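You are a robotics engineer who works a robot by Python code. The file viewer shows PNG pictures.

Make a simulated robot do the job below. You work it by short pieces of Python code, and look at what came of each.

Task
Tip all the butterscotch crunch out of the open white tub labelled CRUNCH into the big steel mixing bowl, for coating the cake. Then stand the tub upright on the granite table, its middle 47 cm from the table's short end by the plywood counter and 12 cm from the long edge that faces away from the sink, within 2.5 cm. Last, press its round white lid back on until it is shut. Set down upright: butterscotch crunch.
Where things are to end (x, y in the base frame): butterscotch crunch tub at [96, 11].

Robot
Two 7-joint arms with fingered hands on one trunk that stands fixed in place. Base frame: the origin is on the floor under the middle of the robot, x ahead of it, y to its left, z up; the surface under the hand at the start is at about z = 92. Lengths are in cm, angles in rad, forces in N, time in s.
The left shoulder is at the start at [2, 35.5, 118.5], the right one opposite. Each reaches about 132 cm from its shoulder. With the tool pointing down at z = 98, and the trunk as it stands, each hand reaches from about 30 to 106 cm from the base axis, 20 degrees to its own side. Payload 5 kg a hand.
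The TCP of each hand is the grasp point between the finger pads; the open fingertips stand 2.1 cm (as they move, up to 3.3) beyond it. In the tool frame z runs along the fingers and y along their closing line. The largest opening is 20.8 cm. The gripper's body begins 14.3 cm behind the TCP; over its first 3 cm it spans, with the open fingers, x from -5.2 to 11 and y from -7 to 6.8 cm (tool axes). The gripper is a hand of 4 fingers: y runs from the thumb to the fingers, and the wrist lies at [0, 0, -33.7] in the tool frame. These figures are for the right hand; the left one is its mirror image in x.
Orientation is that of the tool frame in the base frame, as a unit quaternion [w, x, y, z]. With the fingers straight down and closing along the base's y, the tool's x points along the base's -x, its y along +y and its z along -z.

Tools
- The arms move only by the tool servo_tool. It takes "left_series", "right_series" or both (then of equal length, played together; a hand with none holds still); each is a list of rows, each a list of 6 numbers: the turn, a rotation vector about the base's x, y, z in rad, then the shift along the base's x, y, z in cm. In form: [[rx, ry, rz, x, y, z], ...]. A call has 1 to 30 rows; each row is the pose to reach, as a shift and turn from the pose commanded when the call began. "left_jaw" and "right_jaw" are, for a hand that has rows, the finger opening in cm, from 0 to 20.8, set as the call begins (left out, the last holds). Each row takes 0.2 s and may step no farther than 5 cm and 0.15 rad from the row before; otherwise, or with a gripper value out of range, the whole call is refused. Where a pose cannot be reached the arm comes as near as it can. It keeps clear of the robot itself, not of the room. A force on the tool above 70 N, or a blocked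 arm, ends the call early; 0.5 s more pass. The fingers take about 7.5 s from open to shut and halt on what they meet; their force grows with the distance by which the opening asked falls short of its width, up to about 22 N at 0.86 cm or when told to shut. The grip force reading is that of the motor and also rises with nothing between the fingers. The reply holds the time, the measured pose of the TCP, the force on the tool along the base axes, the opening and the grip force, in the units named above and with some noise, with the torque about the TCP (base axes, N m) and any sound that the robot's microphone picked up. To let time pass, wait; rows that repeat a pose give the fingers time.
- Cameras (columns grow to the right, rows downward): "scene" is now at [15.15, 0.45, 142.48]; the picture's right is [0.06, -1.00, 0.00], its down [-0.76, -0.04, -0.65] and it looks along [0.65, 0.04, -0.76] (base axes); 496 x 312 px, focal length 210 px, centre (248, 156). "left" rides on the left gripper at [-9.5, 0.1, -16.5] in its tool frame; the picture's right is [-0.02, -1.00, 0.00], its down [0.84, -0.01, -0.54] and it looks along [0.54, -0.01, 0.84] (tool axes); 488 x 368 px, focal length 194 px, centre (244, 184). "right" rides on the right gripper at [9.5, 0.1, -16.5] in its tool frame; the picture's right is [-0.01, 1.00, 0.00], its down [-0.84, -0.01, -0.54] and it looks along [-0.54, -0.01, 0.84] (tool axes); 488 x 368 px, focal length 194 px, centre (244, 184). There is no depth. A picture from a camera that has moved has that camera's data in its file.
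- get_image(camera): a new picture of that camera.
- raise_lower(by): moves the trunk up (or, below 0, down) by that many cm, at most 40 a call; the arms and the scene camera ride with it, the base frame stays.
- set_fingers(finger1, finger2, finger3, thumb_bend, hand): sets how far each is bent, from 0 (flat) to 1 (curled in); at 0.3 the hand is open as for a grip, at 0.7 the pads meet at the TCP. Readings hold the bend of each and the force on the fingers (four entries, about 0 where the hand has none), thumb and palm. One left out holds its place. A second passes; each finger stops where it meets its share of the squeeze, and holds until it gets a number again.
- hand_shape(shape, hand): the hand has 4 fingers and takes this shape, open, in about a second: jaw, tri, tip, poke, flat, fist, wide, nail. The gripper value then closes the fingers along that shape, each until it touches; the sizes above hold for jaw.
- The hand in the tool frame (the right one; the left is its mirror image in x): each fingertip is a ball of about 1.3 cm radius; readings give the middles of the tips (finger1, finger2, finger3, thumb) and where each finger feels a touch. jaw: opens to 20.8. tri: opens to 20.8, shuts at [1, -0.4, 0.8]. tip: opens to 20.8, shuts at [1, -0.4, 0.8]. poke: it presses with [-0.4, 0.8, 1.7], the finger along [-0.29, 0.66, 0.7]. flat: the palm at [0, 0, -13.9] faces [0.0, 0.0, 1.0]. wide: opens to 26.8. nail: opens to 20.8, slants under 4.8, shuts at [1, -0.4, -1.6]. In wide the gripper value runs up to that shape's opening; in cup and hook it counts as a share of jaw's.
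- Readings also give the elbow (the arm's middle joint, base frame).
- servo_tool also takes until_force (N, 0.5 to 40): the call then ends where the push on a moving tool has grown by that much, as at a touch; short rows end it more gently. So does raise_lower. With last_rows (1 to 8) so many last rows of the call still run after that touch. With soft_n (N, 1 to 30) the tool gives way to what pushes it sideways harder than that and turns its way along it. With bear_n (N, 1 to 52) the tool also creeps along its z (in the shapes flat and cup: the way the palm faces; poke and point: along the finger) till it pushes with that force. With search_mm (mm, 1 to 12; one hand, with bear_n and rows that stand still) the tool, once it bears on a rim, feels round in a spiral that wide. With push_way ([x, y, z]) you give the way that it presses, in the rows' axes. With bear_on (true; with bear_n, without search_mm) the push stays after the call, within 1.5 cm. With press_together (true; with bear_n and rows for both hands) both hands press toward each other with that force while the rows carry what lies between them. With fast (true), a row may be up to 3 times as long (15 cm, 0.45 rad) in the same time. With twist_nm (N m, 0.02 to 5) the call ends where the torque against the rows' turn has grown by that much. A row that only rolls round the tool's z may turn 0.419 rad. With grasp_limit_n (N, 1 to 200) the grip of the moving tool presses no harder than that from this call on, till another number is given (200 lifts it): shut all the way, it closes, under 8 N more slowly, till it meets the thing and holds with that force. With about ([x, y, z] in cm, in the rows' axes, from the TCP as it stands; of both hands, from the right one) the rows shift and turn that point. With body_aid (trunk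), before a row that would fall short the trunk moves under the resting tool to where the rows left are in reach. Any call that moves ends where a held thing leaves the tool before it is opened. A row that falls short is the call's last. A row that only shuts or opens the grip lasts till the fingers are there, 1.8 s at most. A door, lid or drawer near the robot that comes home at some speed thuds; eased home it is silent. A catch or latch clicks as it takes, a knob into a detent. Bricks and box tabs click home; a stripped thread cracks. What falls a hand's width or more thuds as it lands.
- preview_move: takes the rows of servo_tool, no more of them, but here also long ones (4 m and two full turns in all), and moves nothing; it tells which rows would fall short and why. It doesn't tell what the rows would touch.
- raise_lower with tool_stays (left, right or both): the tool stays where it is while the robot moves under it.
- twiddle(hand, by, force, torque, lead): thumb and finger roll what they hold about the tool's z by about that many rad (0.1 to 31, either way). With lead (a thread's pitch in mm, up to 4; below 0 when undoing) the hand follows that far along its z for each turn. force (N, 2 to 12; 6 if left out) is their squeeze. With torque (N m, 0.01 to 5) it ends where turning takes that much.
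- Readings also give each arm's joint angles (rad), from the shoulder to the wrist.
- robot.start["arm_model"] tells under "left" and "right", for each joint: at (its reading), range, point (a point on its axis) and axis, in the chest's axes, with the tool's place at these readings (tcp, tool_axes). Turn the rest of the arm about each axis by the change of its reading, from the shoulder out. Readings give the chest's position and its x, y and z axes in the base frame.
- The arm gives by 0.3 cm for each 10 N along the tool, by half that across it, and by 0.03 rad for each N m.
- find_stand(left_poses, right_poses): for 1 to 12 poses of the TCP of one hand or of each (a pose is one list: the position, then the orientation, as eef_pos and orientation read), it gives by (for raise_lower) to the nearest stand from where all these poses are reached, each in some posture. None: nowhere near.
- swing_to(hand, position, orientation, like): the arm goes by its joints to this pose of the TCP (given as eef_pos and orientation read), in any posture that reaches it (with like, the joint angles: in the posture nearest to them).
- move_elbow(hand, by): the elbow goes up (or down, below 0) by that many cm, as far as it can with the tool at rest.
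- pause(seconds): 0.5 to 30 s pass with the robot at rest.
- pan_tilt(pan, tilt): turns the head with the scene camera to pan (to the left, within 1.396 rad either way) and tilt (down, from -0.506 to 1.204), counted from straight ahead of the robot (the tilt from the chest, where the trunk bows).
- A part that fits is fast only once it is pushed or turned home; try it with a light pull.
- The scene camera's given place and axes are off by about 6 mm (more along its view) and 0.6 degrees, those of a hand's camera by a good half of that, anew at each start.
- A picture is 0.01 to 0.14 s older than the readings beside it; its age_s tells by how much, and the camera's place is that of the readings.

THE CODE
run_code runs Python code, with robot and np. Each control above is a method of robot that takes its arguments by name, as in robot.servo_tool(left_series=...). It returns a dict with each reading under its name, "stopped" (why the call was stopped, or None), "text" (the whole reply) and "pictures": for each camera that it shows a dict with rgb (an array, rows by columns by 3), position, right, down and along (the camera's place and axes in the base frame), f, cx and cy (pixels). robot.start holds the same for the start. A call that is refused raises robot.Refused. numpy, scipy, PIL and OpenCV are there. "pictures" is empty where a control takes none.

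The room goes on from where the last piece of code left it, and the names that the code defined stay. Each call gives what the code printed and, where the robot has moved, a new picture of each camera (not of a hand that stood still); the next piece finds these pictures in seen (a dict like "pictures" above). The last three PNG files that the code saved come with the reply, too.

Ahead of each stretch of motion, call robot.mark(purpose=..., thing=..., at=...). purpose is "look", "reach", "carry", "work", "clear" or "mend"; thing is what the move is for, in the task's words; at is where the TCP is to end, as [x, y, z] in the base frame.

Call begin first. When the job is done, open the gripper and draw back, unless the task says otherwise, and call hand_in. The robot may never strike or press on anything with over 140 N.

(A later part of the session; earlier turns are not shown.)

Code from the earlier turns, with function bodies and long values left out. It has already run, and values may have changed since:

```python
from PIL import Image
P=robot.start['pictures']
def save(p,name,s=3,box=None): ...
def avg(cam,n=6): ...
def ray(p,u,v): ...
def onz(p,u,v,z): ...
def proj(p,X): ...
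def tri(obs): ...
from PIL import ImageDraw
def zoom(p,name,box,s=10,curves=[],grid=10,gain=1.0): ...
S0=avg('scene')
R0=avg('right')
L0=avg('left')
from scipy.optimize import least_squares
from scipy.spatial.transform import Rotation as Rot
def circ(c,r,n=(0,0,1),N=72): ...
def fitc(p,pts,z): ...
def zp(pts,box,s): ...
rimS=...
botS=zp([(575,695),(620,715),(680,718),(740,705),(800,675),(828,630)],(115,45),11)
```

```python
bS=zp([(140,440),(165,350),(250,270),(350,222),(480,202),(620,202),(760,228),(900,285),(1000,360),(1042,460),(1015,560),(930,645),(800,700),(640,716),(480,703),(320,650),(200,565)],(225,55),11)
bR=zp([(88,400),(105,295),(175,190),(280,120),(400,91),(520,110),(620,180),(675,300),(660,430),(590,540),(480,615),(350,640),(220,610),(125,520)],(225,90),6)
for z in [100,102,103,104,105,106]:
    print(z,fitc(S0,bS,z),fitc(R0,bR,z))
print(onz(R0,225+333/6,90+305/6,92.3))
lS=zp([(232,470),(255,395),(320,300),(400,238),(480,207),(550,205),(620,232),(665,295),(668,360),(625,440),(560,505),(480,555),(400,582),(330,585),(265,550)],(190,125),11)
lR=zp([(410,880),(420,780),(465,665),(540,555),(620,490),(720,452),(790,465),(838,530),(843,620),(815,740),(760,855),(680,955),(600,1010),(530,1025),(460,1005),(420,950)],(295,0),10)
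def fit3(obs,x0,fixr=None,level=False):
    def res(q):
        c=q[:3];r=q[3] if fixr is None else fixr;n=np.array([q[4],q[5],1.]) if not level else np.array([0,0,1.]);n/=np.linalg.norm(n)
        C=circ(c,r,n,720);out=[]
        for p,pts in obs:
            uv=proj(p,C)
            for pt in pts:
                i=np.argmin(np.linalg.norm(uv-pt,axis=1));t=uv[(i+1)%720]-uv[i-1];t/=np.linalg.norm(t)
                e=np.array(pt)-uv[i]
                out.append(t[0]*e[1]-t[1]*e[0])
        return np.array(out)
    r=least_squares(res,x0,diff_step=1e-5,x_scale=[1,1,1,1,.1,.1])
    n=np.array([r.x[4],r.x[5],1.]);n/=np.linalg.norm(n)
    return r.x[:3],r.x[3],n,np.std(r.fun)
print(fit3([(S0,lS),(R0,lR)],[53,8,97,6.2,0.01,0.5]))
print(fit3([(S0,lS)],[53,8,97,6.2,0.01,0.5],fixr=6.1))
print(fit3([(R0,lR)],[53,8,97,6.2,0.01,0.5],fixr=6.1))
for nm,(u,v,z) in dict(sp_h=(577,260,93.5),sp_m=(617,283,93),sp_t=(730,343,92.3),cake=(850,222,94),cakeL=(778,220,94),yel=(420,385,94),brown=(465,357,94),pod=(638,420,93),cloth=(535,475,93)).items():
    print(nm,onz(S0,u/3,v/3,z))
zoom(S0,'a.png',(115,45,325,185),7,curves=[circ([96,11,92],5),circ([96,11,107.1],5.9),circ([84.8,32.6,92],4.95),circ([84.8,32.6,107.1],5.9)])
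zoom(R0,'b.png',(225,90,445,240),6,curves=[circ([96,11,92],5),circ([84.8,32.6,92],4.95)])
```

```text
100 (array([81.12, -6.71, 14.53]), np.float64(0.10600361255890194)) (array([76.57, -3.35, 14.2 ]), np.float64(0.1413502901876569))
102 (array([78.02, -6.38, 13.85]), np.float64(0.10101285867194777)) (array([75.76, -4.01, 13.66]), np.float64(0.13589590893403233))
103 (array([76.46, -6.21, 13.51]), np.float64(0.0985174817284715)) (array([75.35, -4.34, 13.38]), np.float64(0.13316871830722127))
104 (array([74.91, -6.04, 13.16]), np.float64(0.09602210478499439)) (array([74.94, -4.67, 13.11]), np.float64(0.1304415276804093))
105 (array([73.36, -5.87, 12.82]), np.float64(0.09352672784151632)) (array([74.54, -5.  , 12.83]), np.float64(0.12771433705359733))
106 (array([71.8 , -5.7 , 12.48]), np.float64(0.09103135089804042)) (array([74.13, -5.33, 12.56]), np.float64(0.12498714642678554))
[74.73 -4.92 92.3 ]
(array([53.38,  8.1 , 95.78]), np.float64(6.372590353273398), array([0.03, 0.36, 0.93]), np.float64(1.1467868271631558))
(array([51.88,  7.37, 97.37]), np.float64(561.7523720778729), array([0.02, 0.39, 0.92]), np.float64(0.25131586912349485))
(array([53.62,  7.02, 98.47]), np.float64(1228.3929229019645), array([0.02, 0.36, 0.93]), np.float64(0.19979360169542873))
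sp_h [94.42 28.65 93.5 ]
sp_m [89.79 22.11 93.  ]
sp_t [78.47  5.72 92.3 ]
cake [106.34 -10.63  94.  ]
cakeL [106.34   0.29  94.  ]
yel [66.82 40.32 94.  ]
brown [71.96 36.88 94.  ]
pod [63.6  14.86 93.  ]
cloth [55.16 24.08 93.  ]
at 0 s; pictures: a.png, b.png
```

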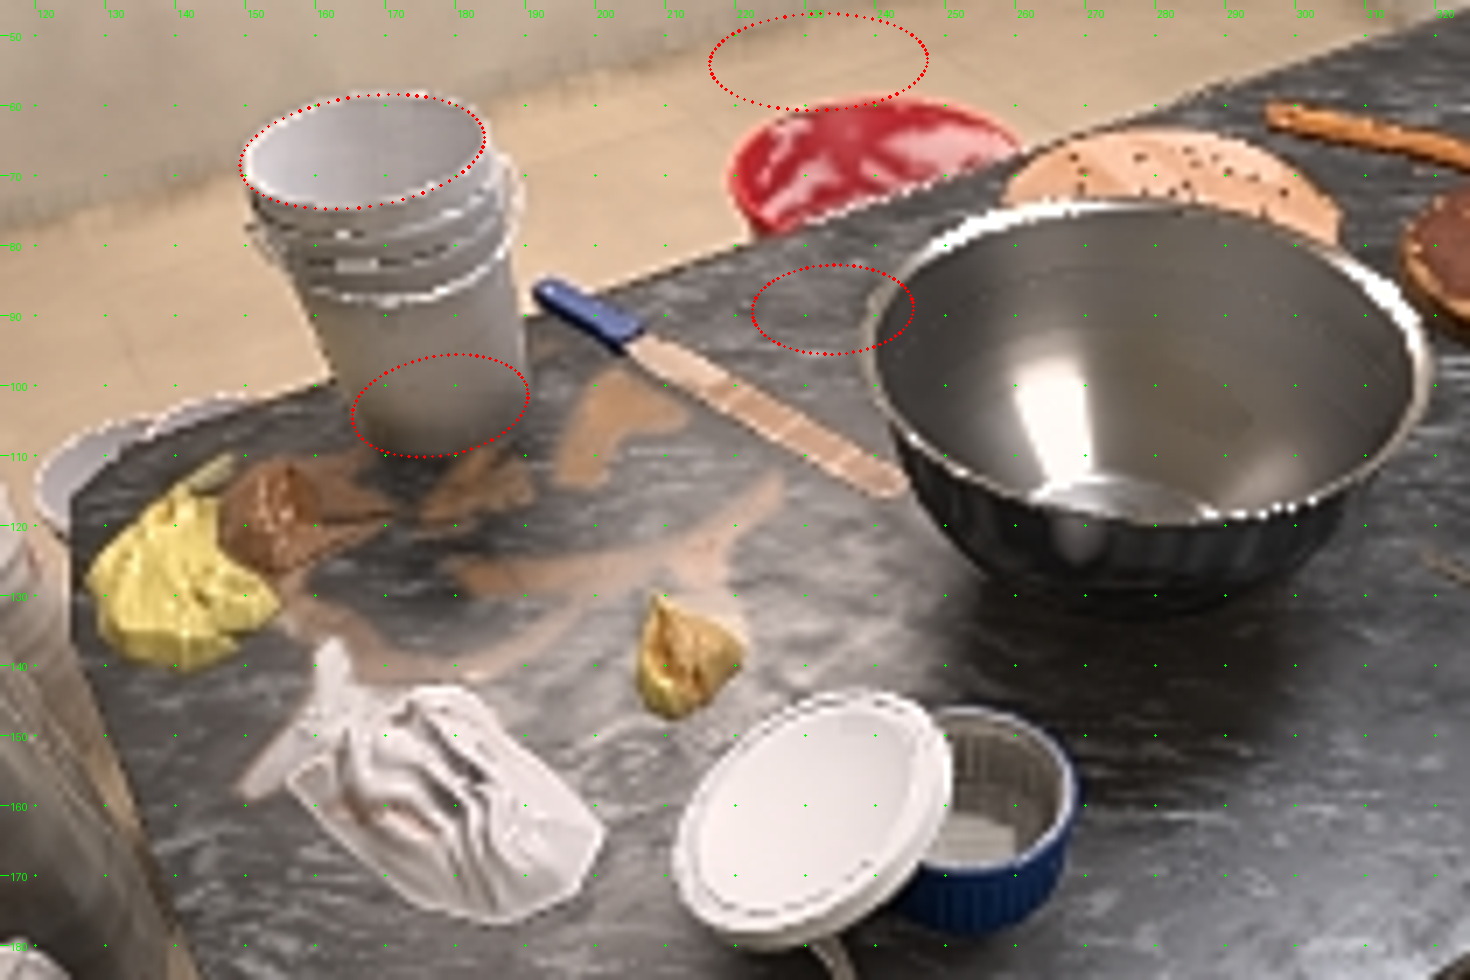

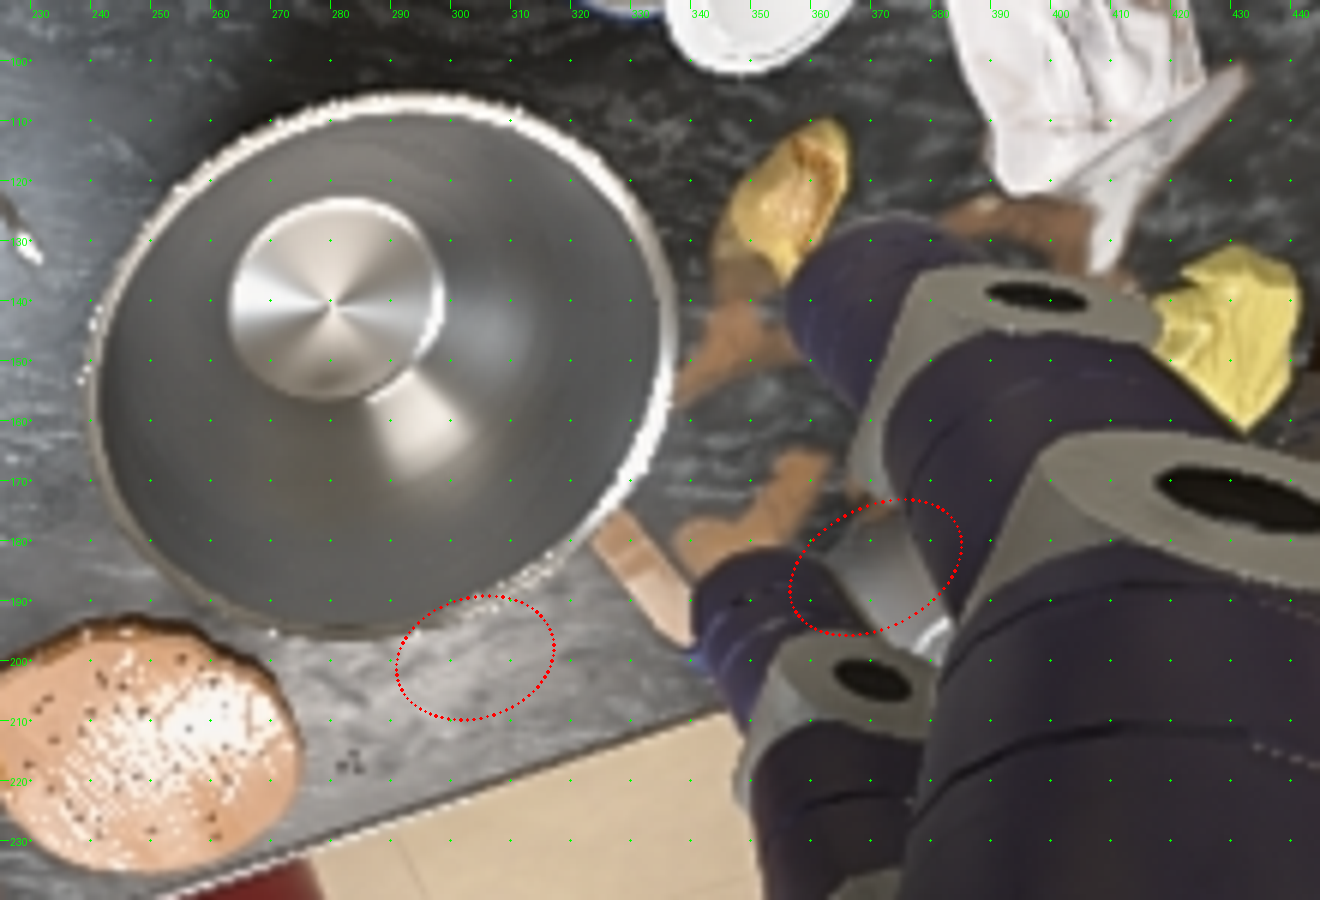

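```python
AM=robot.start['arm_model']
def q2R(q): return Rot.from_quat([q[1],q[2],q[3],q[0]])
def R2q(R):
    q=R.as_quat(); return [float(q[3]),float(q[0]),float(q[1]),float(q[2])]
def fk(hand,q,chest=np.array([0,0,118.44])):
    m=AM[hand];R=np.eye(3);t=np.zeros(3);pts=[]
    for i in range(7):
        p=np.array(m['point'][i]);a=np.array(m['axis'][i]);a=a/np.linalg.norm(a)
        pts.append(R@p+t+chest)
        Ri=Rot.from_rotvec(a*(q[i]-m['at'][i])).as_matrix()
        t=t+R@(p-Ri@p);R=R@Ri
    return R@np.array(m['tcp'])+t+chest,Rot.from_matrix(R@np.array(m['tool_axes']).T),np.array(pts)
def ik(hand,p,R,q0,chest=np.array([0,0,118.44]),w=0.3):
    rg=np.array(AM[hand]['range'])
    def f(q):
        a,b,_=fk(hand,q,chest)
        return np.r_[a-p,30*(b*R.inv()).as_rotvec(),w*(q-q0)]
    r=least_squares(f,np.clip(q0,rg[:,0]+1e-3,rg[:,1]-1e-3),bounds=(rg[:,0],rg[:,1]))
    return r.x,np.linalg.norm(r.fun[:6])
DOWN=q2R([0,0,1,0])
def side(yaw,pitch,roll=0):
    return Rot.from_euler('z',yaw,degrees=True)*Rot.from_euler('y',-(90-pitch),degrees=True)*DOWN*Rot.from_euler('z',roll,degrees=True)
from scipy.spatial.transform import Slerp
def track(hand,wps,q):
    for (p0,R0_),(p1,R1_) in zip(wps[:-1],wps[1:]):
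        sl=Slerp([0,1],Rot.concatenate([R0_,R1_]))
        for s in np.linspace(0,1,8)[1:]:
            q,e=ik(hand,np.array(p0)*(1-s)+np.array(p1)*s,sl(s),q)
        print(np.array(p1),q,round(e,2),'elbow',fk(hand,q)[2][3])
    return q
st=robot.start
qL=np.array(st['left_joint angles'])
wps=[(st['left_eef_pos'],q2R(st['left_orientation'])),([68,40,122],side(-10,50)),([73,35,103],side(-10,20)),([85,33,98.5],side(-10,20)),([83,25,112],side(-15,20)),([77,9,114],side(-20,15,45)),([77,5,115],side(-20,10,100)),([77,2,119],side(-20,0,145)),([77,5,115],side(-20,10,80)),([96,11,108],side(-45,20)),([96,11,98.5],side(-45,20))]
track('left',wps,qL)
for x in [94,95,96]:
  for tilt in [0,3,6]:
    print(x,tilt,robot.find_stand(left_poses=[[x,11,108.5]+R2q(side(-15,90-tilt))])['text'][:200])
print(robot.find_stand(right_poses=[[96,11,108.5]+R2q(side(0,90))])['text'][:200])
```

```text
[ 68  40 122] [-0.01  2.53  0.23  2.13 -1.02  0.6  -0.98] 0.0 elbow [  6.03  64.08 160.62]
[ 73  35 103] [-1.15  1.93  1.02  2.45 -2.86  0.99  0.01] 0.6 elbow [ 21.94  82.08 125.2 ]
[85.  33.  98.5] [-1.15  2.17  0.93  2.16 -2.86  0.86  0.14] 1.92 elbow [ 31.44  75.9  129.13]
[ 83  25 112] [-1.01  2.23  1.03  2.21 -2.67  0.87  0.05] 0.0 elbow [ 31.45  74.   134.67]
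[ 77   9 114] [-0.88  2.57  0.92  2.29 -2.81  1.03 -0.33] 0.0 elbow [ 37.59  60.8  144.99]
[ 77   5 115] [-1.13  2.55  1.18  2.28 -2.86  1.2  -1.46] 0.46 elbow [ 42.66  60.9  136.14]
[ 77   2 119] [-1.15  2.57  1.28  2.26 -2.86  1.23 -2.3 ] 3.99 elbow [ 43.24  60.3  135.64]
[ 77   5 115] [-1.15  2.55  1.2   2.28 -2.86  1.2  -1.13] 0.46 elbow [ 42.81  61.14 135.44]
[ 96  11 108] [-1.15  2.47  0.99  1.66 -2.46  0.06 -0.35] 0.01 elbow [ 41.15  64.64 133.62]
[96.  11.  98.5] [-1.15  2.54  0.87  1.64 -2.86  0.06  0.09] 3.33 elbow [ 42.83  62.01 133.99]
94 0 by: None
94 3 by: None
94 6 by: None
95 0 by: None
95 3 by: None
95 6 by: None
96 0 by: None
96 3 by: None
96 6 by: None
by: None
at 0 s; pictures: scene
```

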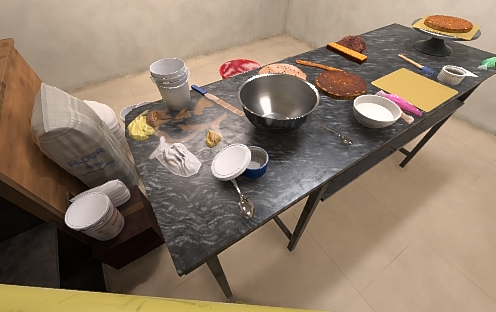

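```python
for x in [85,90,92,93,94,96]:
  out=[]
  for tilt in [0,5,10,15,20,30]:
    r=robot.find_stand(left_poses=[[x,11,108.0]+R2q(side(-15,90-tilt))])
    out.append((tilt,r.get('by')))
  print(x,out)
m=AM['left'];pt=np.array(m['point'])
print('upper',np.linalg.norm(pt[3]-pt[1]),'fore',np.linalg.norm(pt[5]-pt[3]))
for j4 in [0.035,0.1,0.2,0.3,0.4,0.5,0.6,0.8,1,2,2.5]:
    q=qL.copy();q[3]=j4;P_=fk('left',q)[2];print(j4,np.linalg.norm(P_[5]-P_[1]))
rng=np.random.default_rng(0)
def postures(hand,p,R,n=40,chest=np.array([0,0,118.44])):
    rg=np.array(AM[hand]['range']);out=[]
    for i in range(n):
        q,e=ik(hand,np.array(p),R,rng.uniform(rg[:,0],rg[:,1]),chest,w=0.01)
        if e<0.1: out.append((fk(hand,q,chest)[2][3],q,np.min(np.minimum(q-rg[:,0],rg[:,1]-q))))
    out.sort(key=lambda a:a[0][2])
    for o in out: print('  elbow',o[0],o[1],round(o[2],2))
postures('left',[85,33,98.5],side(-10,20))
```

```text
85 [(0, 0.0), (5, 0.0), (10, 0.0), (15, 0.0), (20, 0.0), (30, 0.0)]
90 [(0, None), (5, 0.0), (10, 0.0), (15, 0.0), (20, 0.0), (30, 0.0)]
92 [(0, None), (5, 0.0), (10, 0.0), (15, 0.0), (20, 0.0), (30, 0.0)]
93 [(0, None), (5, None), (10, 0.0), (15, 0.0), (20, 0.0), (30, 0.0)]
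94 [(0, None), (5, None), (10, 0.0), (15, 0.0), (20, 0.0), (30, 0.0)]
96 [(0, None), (5, None), (10, None), (15, 0.0), (20, 0.0), (30, 0.0)]
upper 51.09230959743354 fore 47.187138078082256
0.035 98.11229547968622
0.1 98.24659559836621
0.2 98.25089995496761
0.3 98.01001666395378
0.4 97.52455068397398
0.5 96.79572130993678
0.6 95.82535929107866
0.8 93.17039028986775
1 89.58631991718319
2 59.29877725364235
2.5 38.14097154161308
  elbow [25.04 34.36 72.85] [ 0.4  -0.03  0.08  2.17  0.21 -1.36  1.39] 0.35
  elbow [24.59 43.57 73.32] [ 0.39  0.16 -0.03  2.17  0.26 -1.32  1.59] 0.35
  elbow [24.47 49.47 74.73] [ 0.4   0.29 -0.11  2.17  0.28 -1.28  1.72] 0.35
  elbow [24.47 49.53 74.75] [ 0.4   0.29 -0.11  2.17 -2.86  1.28 -1.42] 0.0
  elbow [24.47 49.53 74.75] [ 0.4   0.29 -0.11  2.17 -2.86  1.28 -1.42] 0.0
  elbow [24.47 49.55 74.75] [ 0.4   0.29 -0.11  2.17 -2.86  1.28 -1.42] 0.0
  elbow [26.88 16.76 77.95] [ 0.48 -0.4   0.34  2.17  0.1  -1.43  0.98] 0.0
  elbow [26.88 16.76 77.95] [ 0.48 -0.4   0.34  2.17  0.1  -1.43  0.98] 0.0
  elbow [26.03 72.37 92.45] [ 0.66  0.85 -0.65  2.17 -2.82  1.08 -0.74] 0.04
  elbow [26.15 72.91 93.35] [ 0.68  0.87 -0.68  2.17  0.32 -1.07  2.42] 0.35
  elbow [26.34 73.75 94.84] [ 0.72  0.9  -0.73  2.17 -2.83  1.06 -0.68] 0.03
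  elbow [26.96 75.83 99.39] [ 0.84  0.97 -0.89  2.17  0.3  -1.03  2.59] 0.35
  elbow [ 27.59  77.24 103.73] [ 0.99  1.02 -1.07  2.17  0.29 -1.    2.7 ] 0.3
  elbow [ 27.86  77.67 105.54] [ 1.06  1.04 -1.15  2.17 -2.86  0.99 -0.39] 0.0
  elbow [ 27.86  77.67 105.55] [ 1.06  1.04 -1.15  2.17 -2.86  0.99 -0.39] 0.0
  elbow [ 27.86  77.67 105.55] [ 1.06  1.04 -1.15  2.17 -2.86  0.99 -0.39] 0.0
  elbow [ 27.96  77.82 106.27] [ 1.08  1.04 -1.19  2.17  0.28 -0.98  2.77] 0.24
  elbow [ 29.    78.55 112.94] [ 1.36  1.07 -1.51  2.17  0.24 -0.95  2.94] 0.06
  elbow [ 29.36  78.55 115.15] [ 1.46  1.07 -1.63  2.17  0.23 -0.93  3.  ] 0.0
  elbow [ 31.06  77.03 125.07] [ 1.86  1.01 -2.1   2.17  0.16 -0.89 -3.  ] 0.0
  elbow [ 31.06  77.03 125.07] [ 1.86  1.01 -2.1   2.17  0.16 -0.89 -3.  ] 0.0
  elbow [ 34.43  66.99 142.28] [-0.85  2.45  0.44  2.17 -0.02 -0.86 -2.41] 0.12
at 0 s; pictures: scene
```

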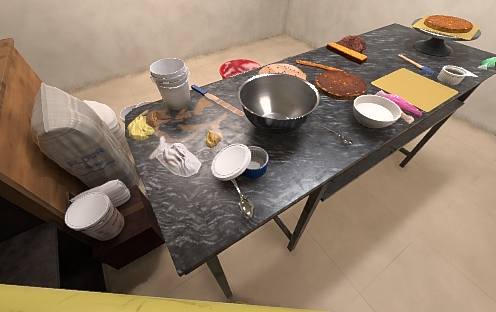

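```python
cmd={'left':(np.array(st['left_eef_pos']),q2R(st['left_orientation'])),'right':(np.array(st['right_eef_pos']),q2R(st['right_orientation']))}
def rows_of(hand,wps):
    p0,R0_=cmd[hand]
    return [[float(x) for x in np.r_[(R*R0_.inv()).as_rotvec(),np.array(p)-p0]] for p,R in wps]
def prev(hand,wps):
    r=robot.preview_move(**{hand+'_series':rows_of(hand,wps)})
    return r
for yaw in [-45,-60]:
    d=np.array([np.cos(np.radians(yaw)),np.sin(np.radians(yaw)),0])
    T=np.array([85,33,98.5])
    wps=[cmd['left'],(T-d*20+[0,0,22],side(yaw,50)),(T-d*10+[0,0,4],side(yaw,22)),(T,side(yaw,22)),([87,25,110],side(yaw,22)),([87,6,112],side(yaw,15,45)),([84,2,114],side(yaw,10,100)),([81,0,118],side(yaw,0,145)),([84,2,114],side(yaw,10,80)),([96,11,108],side(yaw,22)),([96,11,98.5],side(yaw,22))]
    print('yaw',yaw);track('left',wps,qL)
    r=prev('left',wps[1:]);print(r['text'],r.keys())
for x in [93,94,95,96]:
    print(x,prev('left',[([x,11,106],side(-15,90))])['text'])
```

```text
yaw -45
[ 70.86  47.14 120.5 ] [-0.22  2.1   0.41  1.82 -0.74  0.93 -2.03] 0.0 elbow [ 11.29  78.73 144.09]
[ 77.93  40.07 102.5 ] [-0.89  1.82  0.72  1.98 -0.62  0.25 -2.51] 0.01 elbow [ 15.5   84.26 125.76]
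[85.  33.  98.5] [-1.15  2.03  0.89  1.87 -0.34  0.11 -2.75] 0.02 elbow [ 25.85  79.99 126.49]
[ 87  25 110] [-0.87  2.23  0.73  1.87 -0.25  0.06 -2.58] 0.0 elbow [ 29.3   74.2  137.66]
[ 87   6 112] [-0.9   2.56  0.73  1.92 -0.51 -0.33 -2.9 ] 0.0 elbow [ 38.26  61.42 143.45]
[ 84   2 114] [-0.88  2.57  0.72  1.85 -1.35 -0.28 -3.  ] 6.22 elbow [ 37.85  61.24 144.22]
[ 81   0 118] [-1.15  2.42  1.23  2.06 -2.86  0.47 -2.47] 5.71 elbow [ 39.51  66.64 133.79]
[ 84   2 114] [-1.15  2.43  1.15  1.99 -2.86  0.38 -1.34] 2.26 elbow [ 39.94  66.18 133.67]
[ 96  11 108] [-1.08  2.52  0.9   1.65 -2.48  0.03 -0.26] 0.0 elbow [ 41.06  63.01 136.59]
[96.  11.  98.5] [-1.15  2.55  0.86  1.64 -2.86  0.05  0.09] 2.38 elbow [ 42.99  61.74 134.04]
left hand would fall short: row 6, 7, 8, 9, 10 (row 6: joint 2, 7 at its end (1 is at the shoulder); short by 5.0 cm and 0.977 rad; another posture of the arm reaches the last pose; with body_aid the robot looks for a place from which the rows are in reach)
left fingertips at the last pose, as now bent (base frame): [[105.6, 18.0, 100.9], [104.1, 19.6, 95.5], [87.6, 3.0, 95.5], [89.1, 1.4, 100.9]] dict_keys(['stopped', 'text', 'left hand would fall short', 'left fingertips at the last pose, as now bent (base frame)', 'pictures'])
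yaw -60
[ 75.    50.32 120.5 ] [-0.47  2.14  0.55  1.53 -0.54  1.14 -2.48] 0.0 elbow [ 17.85  77.47 142.94]
[ 80.    41.66 102.5 ] [-1.11  1.9   0.92  1.69 -0.22  0.65 -3.  ] 0.0 elbow [ 20.42  82.72 125.1 ]
[85.  33.  98.5] [-1.15  2.09  0.89  1.68 -0.14  0.48 -3.  ] 1.77 elbow [ 28.2   78.43 127.56]
[ 87  25 110] [-1.05  2.2   0.92  1.67 -0.11  0.45 -2.89] 0.0 elbow [ 31.31  74.87 132.72]
[ 87   6 112] [-1.15  2.4   1.09  1.8  -0.69  0.07 -3.  ] 2.23 elbow [ 38.93  67.7  132.99]
[ 84   2 114] [-0.99  2.52  0.81  1.83 -1.54 -0.31 -2.99] 0.0 elbow [ 39.37  63.06 139.8 ]
[ 81   0 118] [-1.15  2.39  1.14  1.84 -2.41 -0.13 -3.  ] 5.19 elbow [ 38.74  67.87 133.1 ]
[ 84   2 114] [-1.09  2.46  0.95  1.83 -1.62 -0.21 -2.64] 0.01 elbow [ 39.63  65.42 135.81]
[ 96  11 108] [-1.09  2.57  0.81  1.45 -2.73 -0.4  -0.08] 0.01 elbow [ 42.37  61.03 136.63]
[96.  11.  98.5] [-1.15  2.57  0.75  1.5  -2.42 -0.35 -0.45] 1.8 elbow [ 43.4   61.17 133.89]
left hand would fall short: row 3, 5, 6, 7, 8, 9, 10 (row 3: joint 1, 7 at its end (1 is at the shoulder); short by 4.9 cm and 0.017 rad; another posture of the arm reaches the last pose; with body_aid the robot looks for a place from which the rows are in reach)
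left fingertips at the last pose, as now bent (base frame): [[107.1, 15.3, 100.9], [106.1, 17.2, 95.5], [85.8, 5.5, 95.5], [86.9, 3.6, 100.9]] dict_keys(['stopped', 'text', 'left hand would fall short', 'left fingertips at the last pose, as now bent (base frame)', 'pictures'])
93 left hand would fall short: row 1 (row 1: joint 1, 2 at its end (1 is at the shoulder); short by 26.0 cm and 0.07 rad; another posture of the arm reaches the last pose; with body_aid the robot looks for a place from which the rows are in reach)
left fingertips at the last pose, as now bent (base frame): [[98.9, 21.6, 105.2], [93.3, 23.1, 105.2], [87.3, 0.5, 105.2], [92.9, -1.0, 105.2]]
94 left hand would fall short: row 1 (row 1: joint 1, 2 at its end (1 is at the shoulder); short by 26.7 cm and 0.07 rad; another posture of the arm reaches the last pose; with body_aid the robot looks for a place from which the rows are in reach)
left fingertips at the last pose, as now bent (base frame): [[99.9, 21.6, 105.2], [94.3, 23.1, 105.2], [88.3, 0.5, 105.2], [93.9, -1.0, 105.2]]
95 left hand would fall short: row 1 (row 1: joint 1, 2 at its end (1 is at the shoulder); short by 27.5 cm and 0.087 rad; the last pose is in reach with the trunk moved by 5.0 cm; with body_aid the robot looks for a place from which the rows are in reach)
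left fingertips at the last pose, as now bent (base frame): [[100.9, 21.6, 105.2], [95.3, 23.1, 105.2], [89.3, 0.5, 105.2], [94.9, -1.0, 105.2]]
96 left hand would fall short: row 1 (row 1: joint 1, 2 at its end (1 is at the shoulder); short by 28.4 cm and 0.087 rad; no clear posture reaches the last pose from here; it does with the tool turned by [-0.07, -0.244, 0.0] rad about the base axes; with body_aid the robot looks for a place from which the rows are in reach)
left fingertips at the last pose, as now bent (base frame): [[101.9, 21.6, 105.2], [96.3, 23.1, 105.2], [90.3, 0.5, 105.2], [95.9, -1.0, 105.2]]
at 0 s; pictures: scene
```

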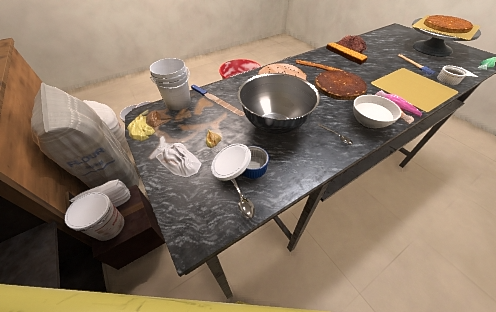

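```python
o,d1=ray(L0,905/3,680/3);_,d2=ray(L0,370/3,0);n=np.cross(d1,d2)
for uv in [(37,115),(25,170)]:
    o2,d=ray(S0,uv[0]/3,uv[1]/3);X=o2+d*((o-o2)@n)/(d@n);print('counter',X)
print(onz(L0,905/3,680/3,X[2]),onz(L0,370/3,0,X[2]))
print('closed tub',tri([(S0,265/3,632/3),(L0,680/3,152/3)]))
print('box corner',tri([(S0,415/3,555/3),(L0,822/3,152/3)]),tri([(S0,275/3,765/3),(L0,692/3,262/3)]))
T=np.array([85,33,98.5])
for yaw in [-20,-30,-40]:
    d=np.array([np.cos(np.radians(yaw)),np.sin(np.radians(yaw)),0])
    qg,e=ik('left',T,side(yaw,22),np.array([1.5,1.1,-1.7,2.0,0.6,-0.5,2.4]))
    print('yaw',yaw,'grasp',qg,e,fk('left',qg)[2][3])
    qp=track('left',[(T,side(yaw,22)),(T-d*10+[0,0,5],side(yaw,24)),(T-d*17+[0,0,20],side(yaw,35))],qg)
    for s in np.linspace(0,1,11):
        a,b,c=fk('left',qL*(1-s)+qp*s);print('   ',a,'el',c[3],'wr',c[5])
    track('left',[(T,side(yaw,22)),([85,25,110],side(yaw,22)),([83,9,112],side(yaw,15,45)),([81,4,114],side(yaw,10,100)),([79,2,118],side(yaw,0,145)),([82,4,114],side(yaw,10,80)),([96,11,108],side(-42,22)),([96,11,98.5],side(-42,22))],qg)
zoom(S0,'a.png',(0,30,200,260),5)
zoom(R0,'b.png',(380,60,488,260),5)
```

```text
counter [180.52 193.39  77.62]
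counter [147.62 168.19  78.87]
[-14.17  46.26  78.87] [ 66.85 107.32  78.87]
closed tub (array([57.68, 82.97, 44.88]), [np.float64(0.3245469752941604), np.float64(0.32454697529417725)])
box corner (array([62.33, 60.08, 55.56]), [np.float64(6.195210263351047), np.float64(6.195210263351049)]) (array([41.52, 82.52, 27.58]), [np.float64(0.4298436653455569), np.float64(0.4298436653455694)])
yaw -20 grasp [ 1.42  1.14 -1.56  2.11  0.42 -0.68  2.75] 0.0043225971890978295 [ 26.19  80.39 114.89]
[ 75.6   36.42 103.5 ] [ 1.52  1.33 -1.55  2.32  0.61 -0.74  2.65] 0.0 elbow [ 17.64  84.17 117.77]
[ 69.03  38.81 118.5 ] [ 1.84  1.34 -1.39  2.29  1.33 -1.1   2.29] 0.0 elbow [ 16.39  84.32 123.19]
    [ 44.73  75.38 131.01] el [ -1.22  71.6  154.48] wr [ 44.69  75.36 164.73]
    [ 50.12  70.34 129.49] el [ -5.68  75.38 149.48] wr [ 40.03  80.63 159.98]
    [ 55.57  65.6  132.65] el [ -8.48  78.67 143.74] wr [ 37.22  83.82 154.3 ]
    [ 60.13  63.14 138.54] el [ -9.51  81.41 137.74] wr [ 36.31  84.83 148.5 ]
    [ 63.86  63.31 144.23] el [ -8.79  83.59 132.  ] wr [ 37.02  83.7  143.32]
    [ 67.5   64.67 147.2 ] el [ -6.48  85.19 126.98] wr [ 38.84  80.59 139.31]
    [ 71.5   64.8  146.35] el [ -2.85  86.18 123.08] wr [ 41.09  75.8  136.78]
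    [ 75.25  61.64 141.98] el [  1.7   86.57 120.63] wr [ 43.11  69.7  135.71]
    [ 77.09  54.84 135.13] el [  6.75  86.38 119.81] wr [ 44.32  62.76 135.84]
    [ 75.24  46.17 126.93] el [ 11.8   85.62 120.68] wr [ 44.34  55.45 136.73]
    [ 69.03  38.81 118.5 ] el [ 16.39  84.32 123.19] wr [ 43.07  48.27 137.84]
[ 85  25 110] [ 1.6   1.01 -1.51  2.14  0.62 -0.89  2.71] 0.0 elbow [ 32.34  76.62 119.49]
[ 83   9 112] [ 1.72  0.71 -1.69  2.16  0.34 -1.08  2.31] 0.0 elbow [ 42.49  66.15 124.24]
[ 81   4 114] [ 1.98  0.56 -1.98  2.18  0.23 -1.14  1.69] 0.0 elbow [ 43.9   59.69 134.89]
[ 79   2 118] [ 2.18  0.4  -2.22  2.22  0.06 -1.27  1.26] 0.0 elbow [ 42.75  52.56 144.12]
[ 82   4 114] [ 1.87  0.59 -1.87  2.16  0.23 -1.14  1.93] 0.0 elbow [ 44.67  60.93 130.47]
[ 96  11 108] [ 1.7   0.74 -1.71  1.68  1.14 -0.38  2.13] 0.0 elbow [ 41.7   67.35 123.13]
[96.  11.  98.5] [ 1.53  0.74 -1.66  1.67  0.93 -0.33  2.22] 0.0 elbow [ 41.99  67.28 116.56]
yaw -30 grasp [ 1.51  1.19 -1.65  2.04  0.66 -0.42  2.48] 0.000510001405134555 [ 24.43  81.4  116.7 ]
[ 76.34  38.   103.5 ] [ 1.66  1.39 -1.69  2.21  0.95 -0.47  2.25] 0.0 elbow [ 14.68  85.02 119.08]
[ 70.28  41.5  118.5 ] [ 1.94  1.41 -1.52  2.17  1.57 -0.95  1.91] 0.0 elbow [ 13.05  85.21 122.9 ]
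    [ 44.73  75.38 131.01] el [ -1.22  71.6  154.48] wr [ 44.69  75.36 164.73]
    [ 49.48  70.48 130.11] el [ -6.06  75.2  149.61] wr [ 39.46  81.33 160.42]
    [ 54.47  66.37 133.93] el [ -9.24  78.35 143.94] wr [ 36.12  85.33 154.92]
    [ 58.7   65.09 140.31] el [-10.63  81.03 137.96] wr [ 34.82  87.22 149.05]
    [ 62.27  66.81 146.08] el [-10.24  83.19 132.19] wr [ 35.38  87.   143.62]
    [ 66.04  69.76 148.65] el [ -8.24  84.83 127.12] wr [ 37.35  84.79 139.27]
    [ 70.56  71.09 147.06] el [ -4.92  85.93 123.17] wr [ 40.09  80.84 136.4 ]
    [ 75.14  68.41 141.92] el [ -0.66  86.51 120.64] wr [ 42.89  75.49 135.1 ]
    [ 77.88  61.15 134.62] el [  4.08  86.56 119.74] wr [ 45.12  69.14 135.18]
    [ 76.61  51.07 126.47] el [  8.81  86.12 120.52] wr [ 46.35  62.26 136.26]
    [ 70.28  41.5  118.5 ] el [ 13.05  85.21 122.9 ] wr [ 46.36  55.31 137.84]
[ 85  25 110] [ 1.67  1.07 -1.6   2.08  0.81 -0.63  2.49] 0.0 elbow [ 29.67  78.4  121.15]
[ 83   9 112] [ 1.72  0.81 -1.7   2.14  0.38 -0.81  2.2 ] 0.0 elbow [ 39.5   69.83 123.74]
[ 81   4 114] [ 1.95  0.68 -1.96  2.17  0.15 -0.87  1.62] 0.0 elbow [ 41.47  64.78 132.47]
[ 79   2 118] [ 2.11  0.56 -2.17  2.21 -0.12 -1.02  1.2 ] 0.0 elbow [ 41.58  60.08 139.44]
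[ 82   4 114] [ 1.84  0.7  -1.85  2.15  0.19 -0.87  1.85] 0.0 elbow [ 42.05  65.64 128.43]
[ 96  11 108] [ 1.73  0.74 -1.75  1.68  1.14 -0.36  2.16] 0.0 elbow [ 41.66  67.23 124.12]
[96.  11.  98.5] [ 1.55  0.74 -1.69  1.67  0.92 -0.32  2.25] 0.0 elbow [ 42.06  67.22 117.23]
yaw -40 grasp [ 1.63  1.19 -1.79  1.93  1.36 -0.22  1.75] 0.03442908557292372 [ 24.21  81.54 118.92]
[ 77.34  39.43 103.5 ] [ 1.71  1.4  -1.75  2.06  1.67 -0.37  1.47] 0.0 elbow [ 14.35  85.1  119.52]
[ 71.98  43.93 118.5 ] [ 1.96  1.41 -1.58  2.02  1.86 -0.92  1.5 ] 0.0 elbow [ 12.81  85.27 122.84]
    [ 44.73  75.38 131.01] el [ -1.22  71.6  154.48] wr [ 44.69  75.36 164.73]
    [ 49.53  70.41 130.82] el [ -6.13  75.2  149.6 ] wr [ 39.2   82.09 160.72]
    [ 54.55  67.01 135.74] el [ -9.37  78.35 143.89] wr [ 35.61  86.88 155.32]
    [ 58.69  67.34 143.02] el [-10.79  81.02 137.87] wr [ 34.17  89.6  149.36]
    [ 62.19  71.29 148.88] el [-10.42  83.18 132.07] wr [ 34.77  90.21 143.69]
    [ 66.18  76.39 150.54] el [ -8.42  84.82 126.97] wr [ 37.03  88.81 139.02]
    [ 71.33  79.05 147.36] el [ -5.09  85.92 123.  ] wr [ 40.32  85.59 135.85]
    [ 76.75  76.45 140.68] el [ -0.82  86.5  120.48] wr [ 43.93  80.86 134.35]
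    [ 80.13  68.04 132.58] el [  3.91  86.57 119.6 ] wr [ 47.19  75.01 134.43]
    [ 78.94  55.94 124.84] el [  8.62  86.15 120.41] wr [ 49.59  68.47 135.75]
    [ 71.98  43.93 118.5 ] el [ 12.81  85.27 122.84] wr [ 50.82  61.69 137.84]
[ 85  25 110] [ 1.72  1.1  -1.67  1.98  1.22 -0.43  2.03] 0.0 elbow [ 28.37  79.13 122.13]
[ 83   9 112] [ 1.65  0.88 -1.62  2.07  0.54 -0.55  1.94] 0.0 elbow [ 37.33  72.33 121.22]
[ 81   4 114] [ 1.82  0.79 -1.83  2.12  0.18 -0.59  1.42] 0.0 elbow [ 39.52  69.17 126.86]
[ 79   2 118] [ 1.9   0.74 -1.96  2.17 -0.21 -0.71  1.03] 0.0 elbow [ 40.2   67.42 130.04]
[ 82   4 114] [ 1.72  0.8  -1.71  2.09  0.26 -0.59  1.63] 0.0 elbow [ 39.95  69.36 123.5 ]
[ 96  11 108] [ 1.62  0.75 -1.6   1.68  1.15 -0.43  2.07] 0.0 elbow [ 41.79  67.52 120.39]
[96.  11.  98.5] [ 1.47  0.75 -1.58  1.67  0.97 -0.37  2.14] 0.0 elbow [ 41.79  67.35 114.55]
at 0 s; pictures: a.png, b.png
```

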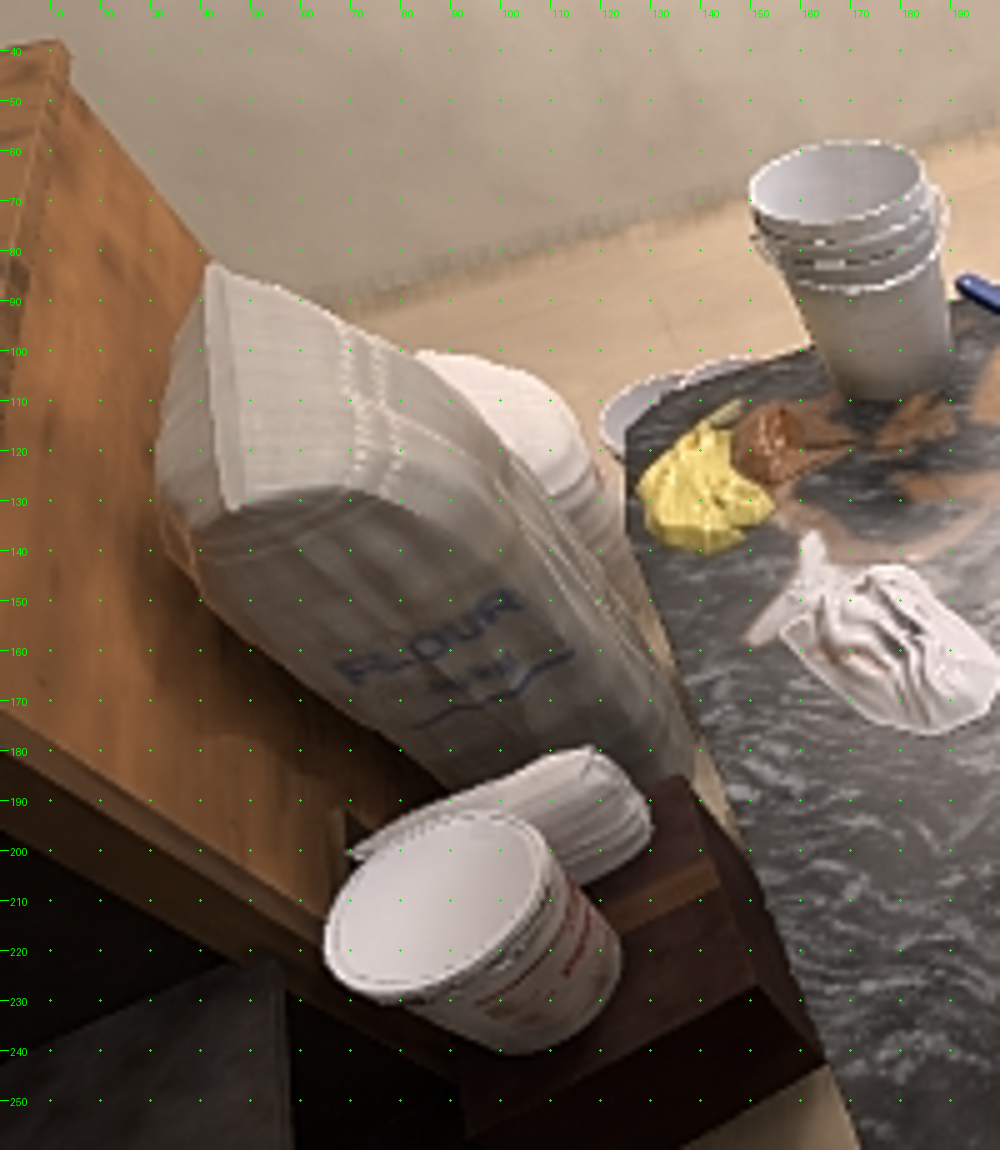

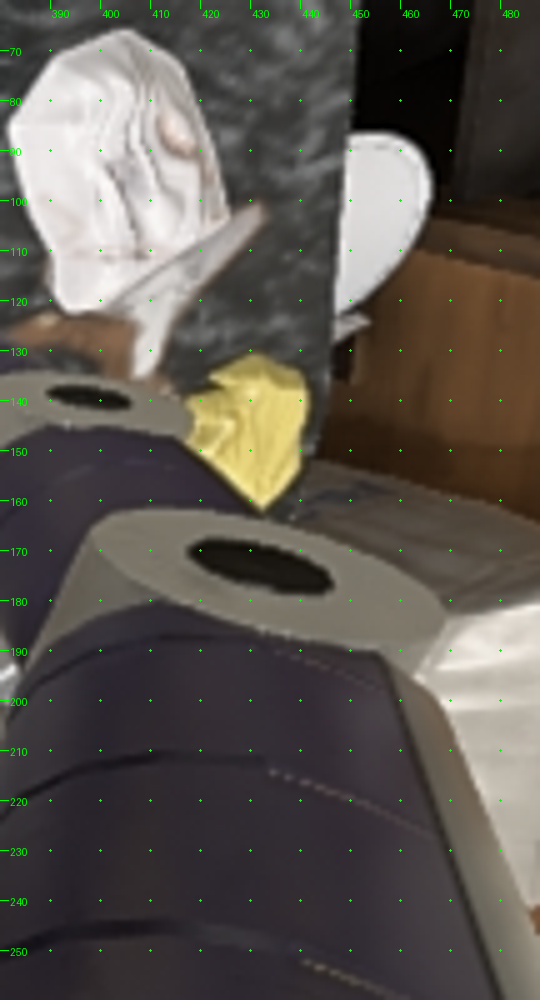

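```python
yaw=-30
d=np.array([np.cos(np.radians(yaw)),np.sin(np.radians(yaw)),0])
pre=T-d*14+[0,0,20];Rpre=side(yaw,38)
qp,e=ik('left',pre,Rpre,np.array([1.85,1.35,-1.45,2.1,1.5,-0.95,1.9]));print(qp,e,fk('left',qp)[2][3])
robot.mark(purpose='reach',thing='white tub labelled CRUNCH',at=T.tolist())
r=robot.swing_to(hand='left',position=pre.tolist(),orientation=R2q(Rpre),like=qp.tolist())
print(r['text'])
cmd['left']=(pre,Rpre)
```

```text
[ 1.87  1.32 -1.44  2.1   1.57 -1.02  1.92] 0.0004963126385744586 [ 17.52  83.92 123.7 ]
time_s: 7.5
left_eef_pos: [72.74, 40.04, 118.57]
left_orientation: [0.426, 0.232, 0.867, -0.113]
left_contact_force: [-0.5, -0.7, 0.8]
left_moment: [-0.01, -0.05, 0.01]
left_gripper_width: 20.77
left_finger_force: 0.0
left_shape: jaw
left_bend: [0.3, 0.3, 0.3, 0.3]
left_finger forces: [0.1, 0.1, 0.0, 0.1, 0.0, 0.0]
left_fingertips: [[-2.9, 11.74, 0.79], [2.85, 11.69, 0.82], [2.92, -11.64, 0.84], [-2.97, -11.65, 0.84]]
left_joint angles: [1.794, 1.318, -1.36, 2.108, 1.555, -1.035, 1.922]
left_elbow: [17.79, 84.03, 122.68]
right_eef_pos: [64.87, -18.66, 135.36]
right_orientation: [0.0, -0.101, 0.995, 0.0]
right_contact_force: [-0.4, 0.2, 0.1]
right_moment: [-0.01, -0.03, -0.03]
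right_gripper_width: 20.79
right_finger_force: 0.1
right_shape: jaw
right_bend: [0.3, 0.3, 0.3, 0.3]
right_finger forces: [0.1, 0.1, 0.1, 0.1, 0.0, 0.1]
right_fingertips: [[2.95, 11.57, 0.91], [-2.9, 11.62, 0.84], [-2.94, -11.65, 0.88], [2.9, -11.71, 0.77]]
right_joint angles: [2.21, 0.417, -1.506, 1.307, -1.051, 2.009, 2.395]
right_elbow: [40.35, -52.6, 147.24]
trunk travel left (down, up): [-56.3, 5.8]
chest position: [-0.03, -0.02, 118.44]
chest axes: [[1.0, 0.0, -0.0009], [0.0, 1.0, 0.0001], [0.0009, -0.0001, 1.0]]
head pan, tilt: [0.056, 0.864]
at 8 s; pictures: scene, left
```

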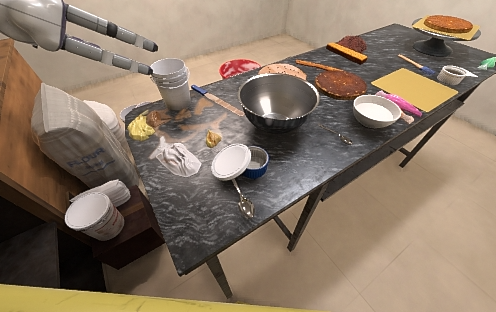

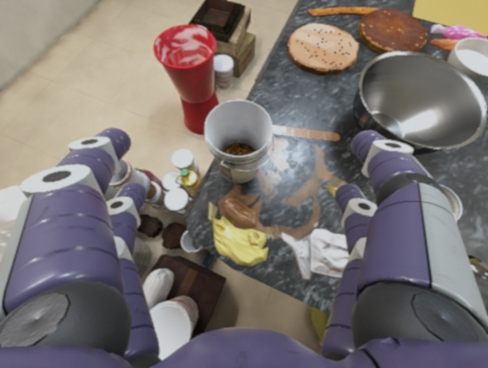

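```python
L1=avg('left');S1=avg('scene')
zoom(L1,'a.png',(185,88,295,198),10,curves=[circ([84.8,32.6,92],4.95),circ([84.8,32.6,107.1],5.9)])
zoom(L1,'b.png',(185,0,488,290),4)
def tips(r,hand):
    return np.array(r[hand+'_eef_pos'])+q2R(r[hand+'_orientation']).apply(np.array(r[hand+'_fingertips']))
zoom(S1,'c.png',(80,10,220,150),8,curves=[tips(r,'left')])
```

```text
at 8 s; pictures: a.png, b.png, c.png
```

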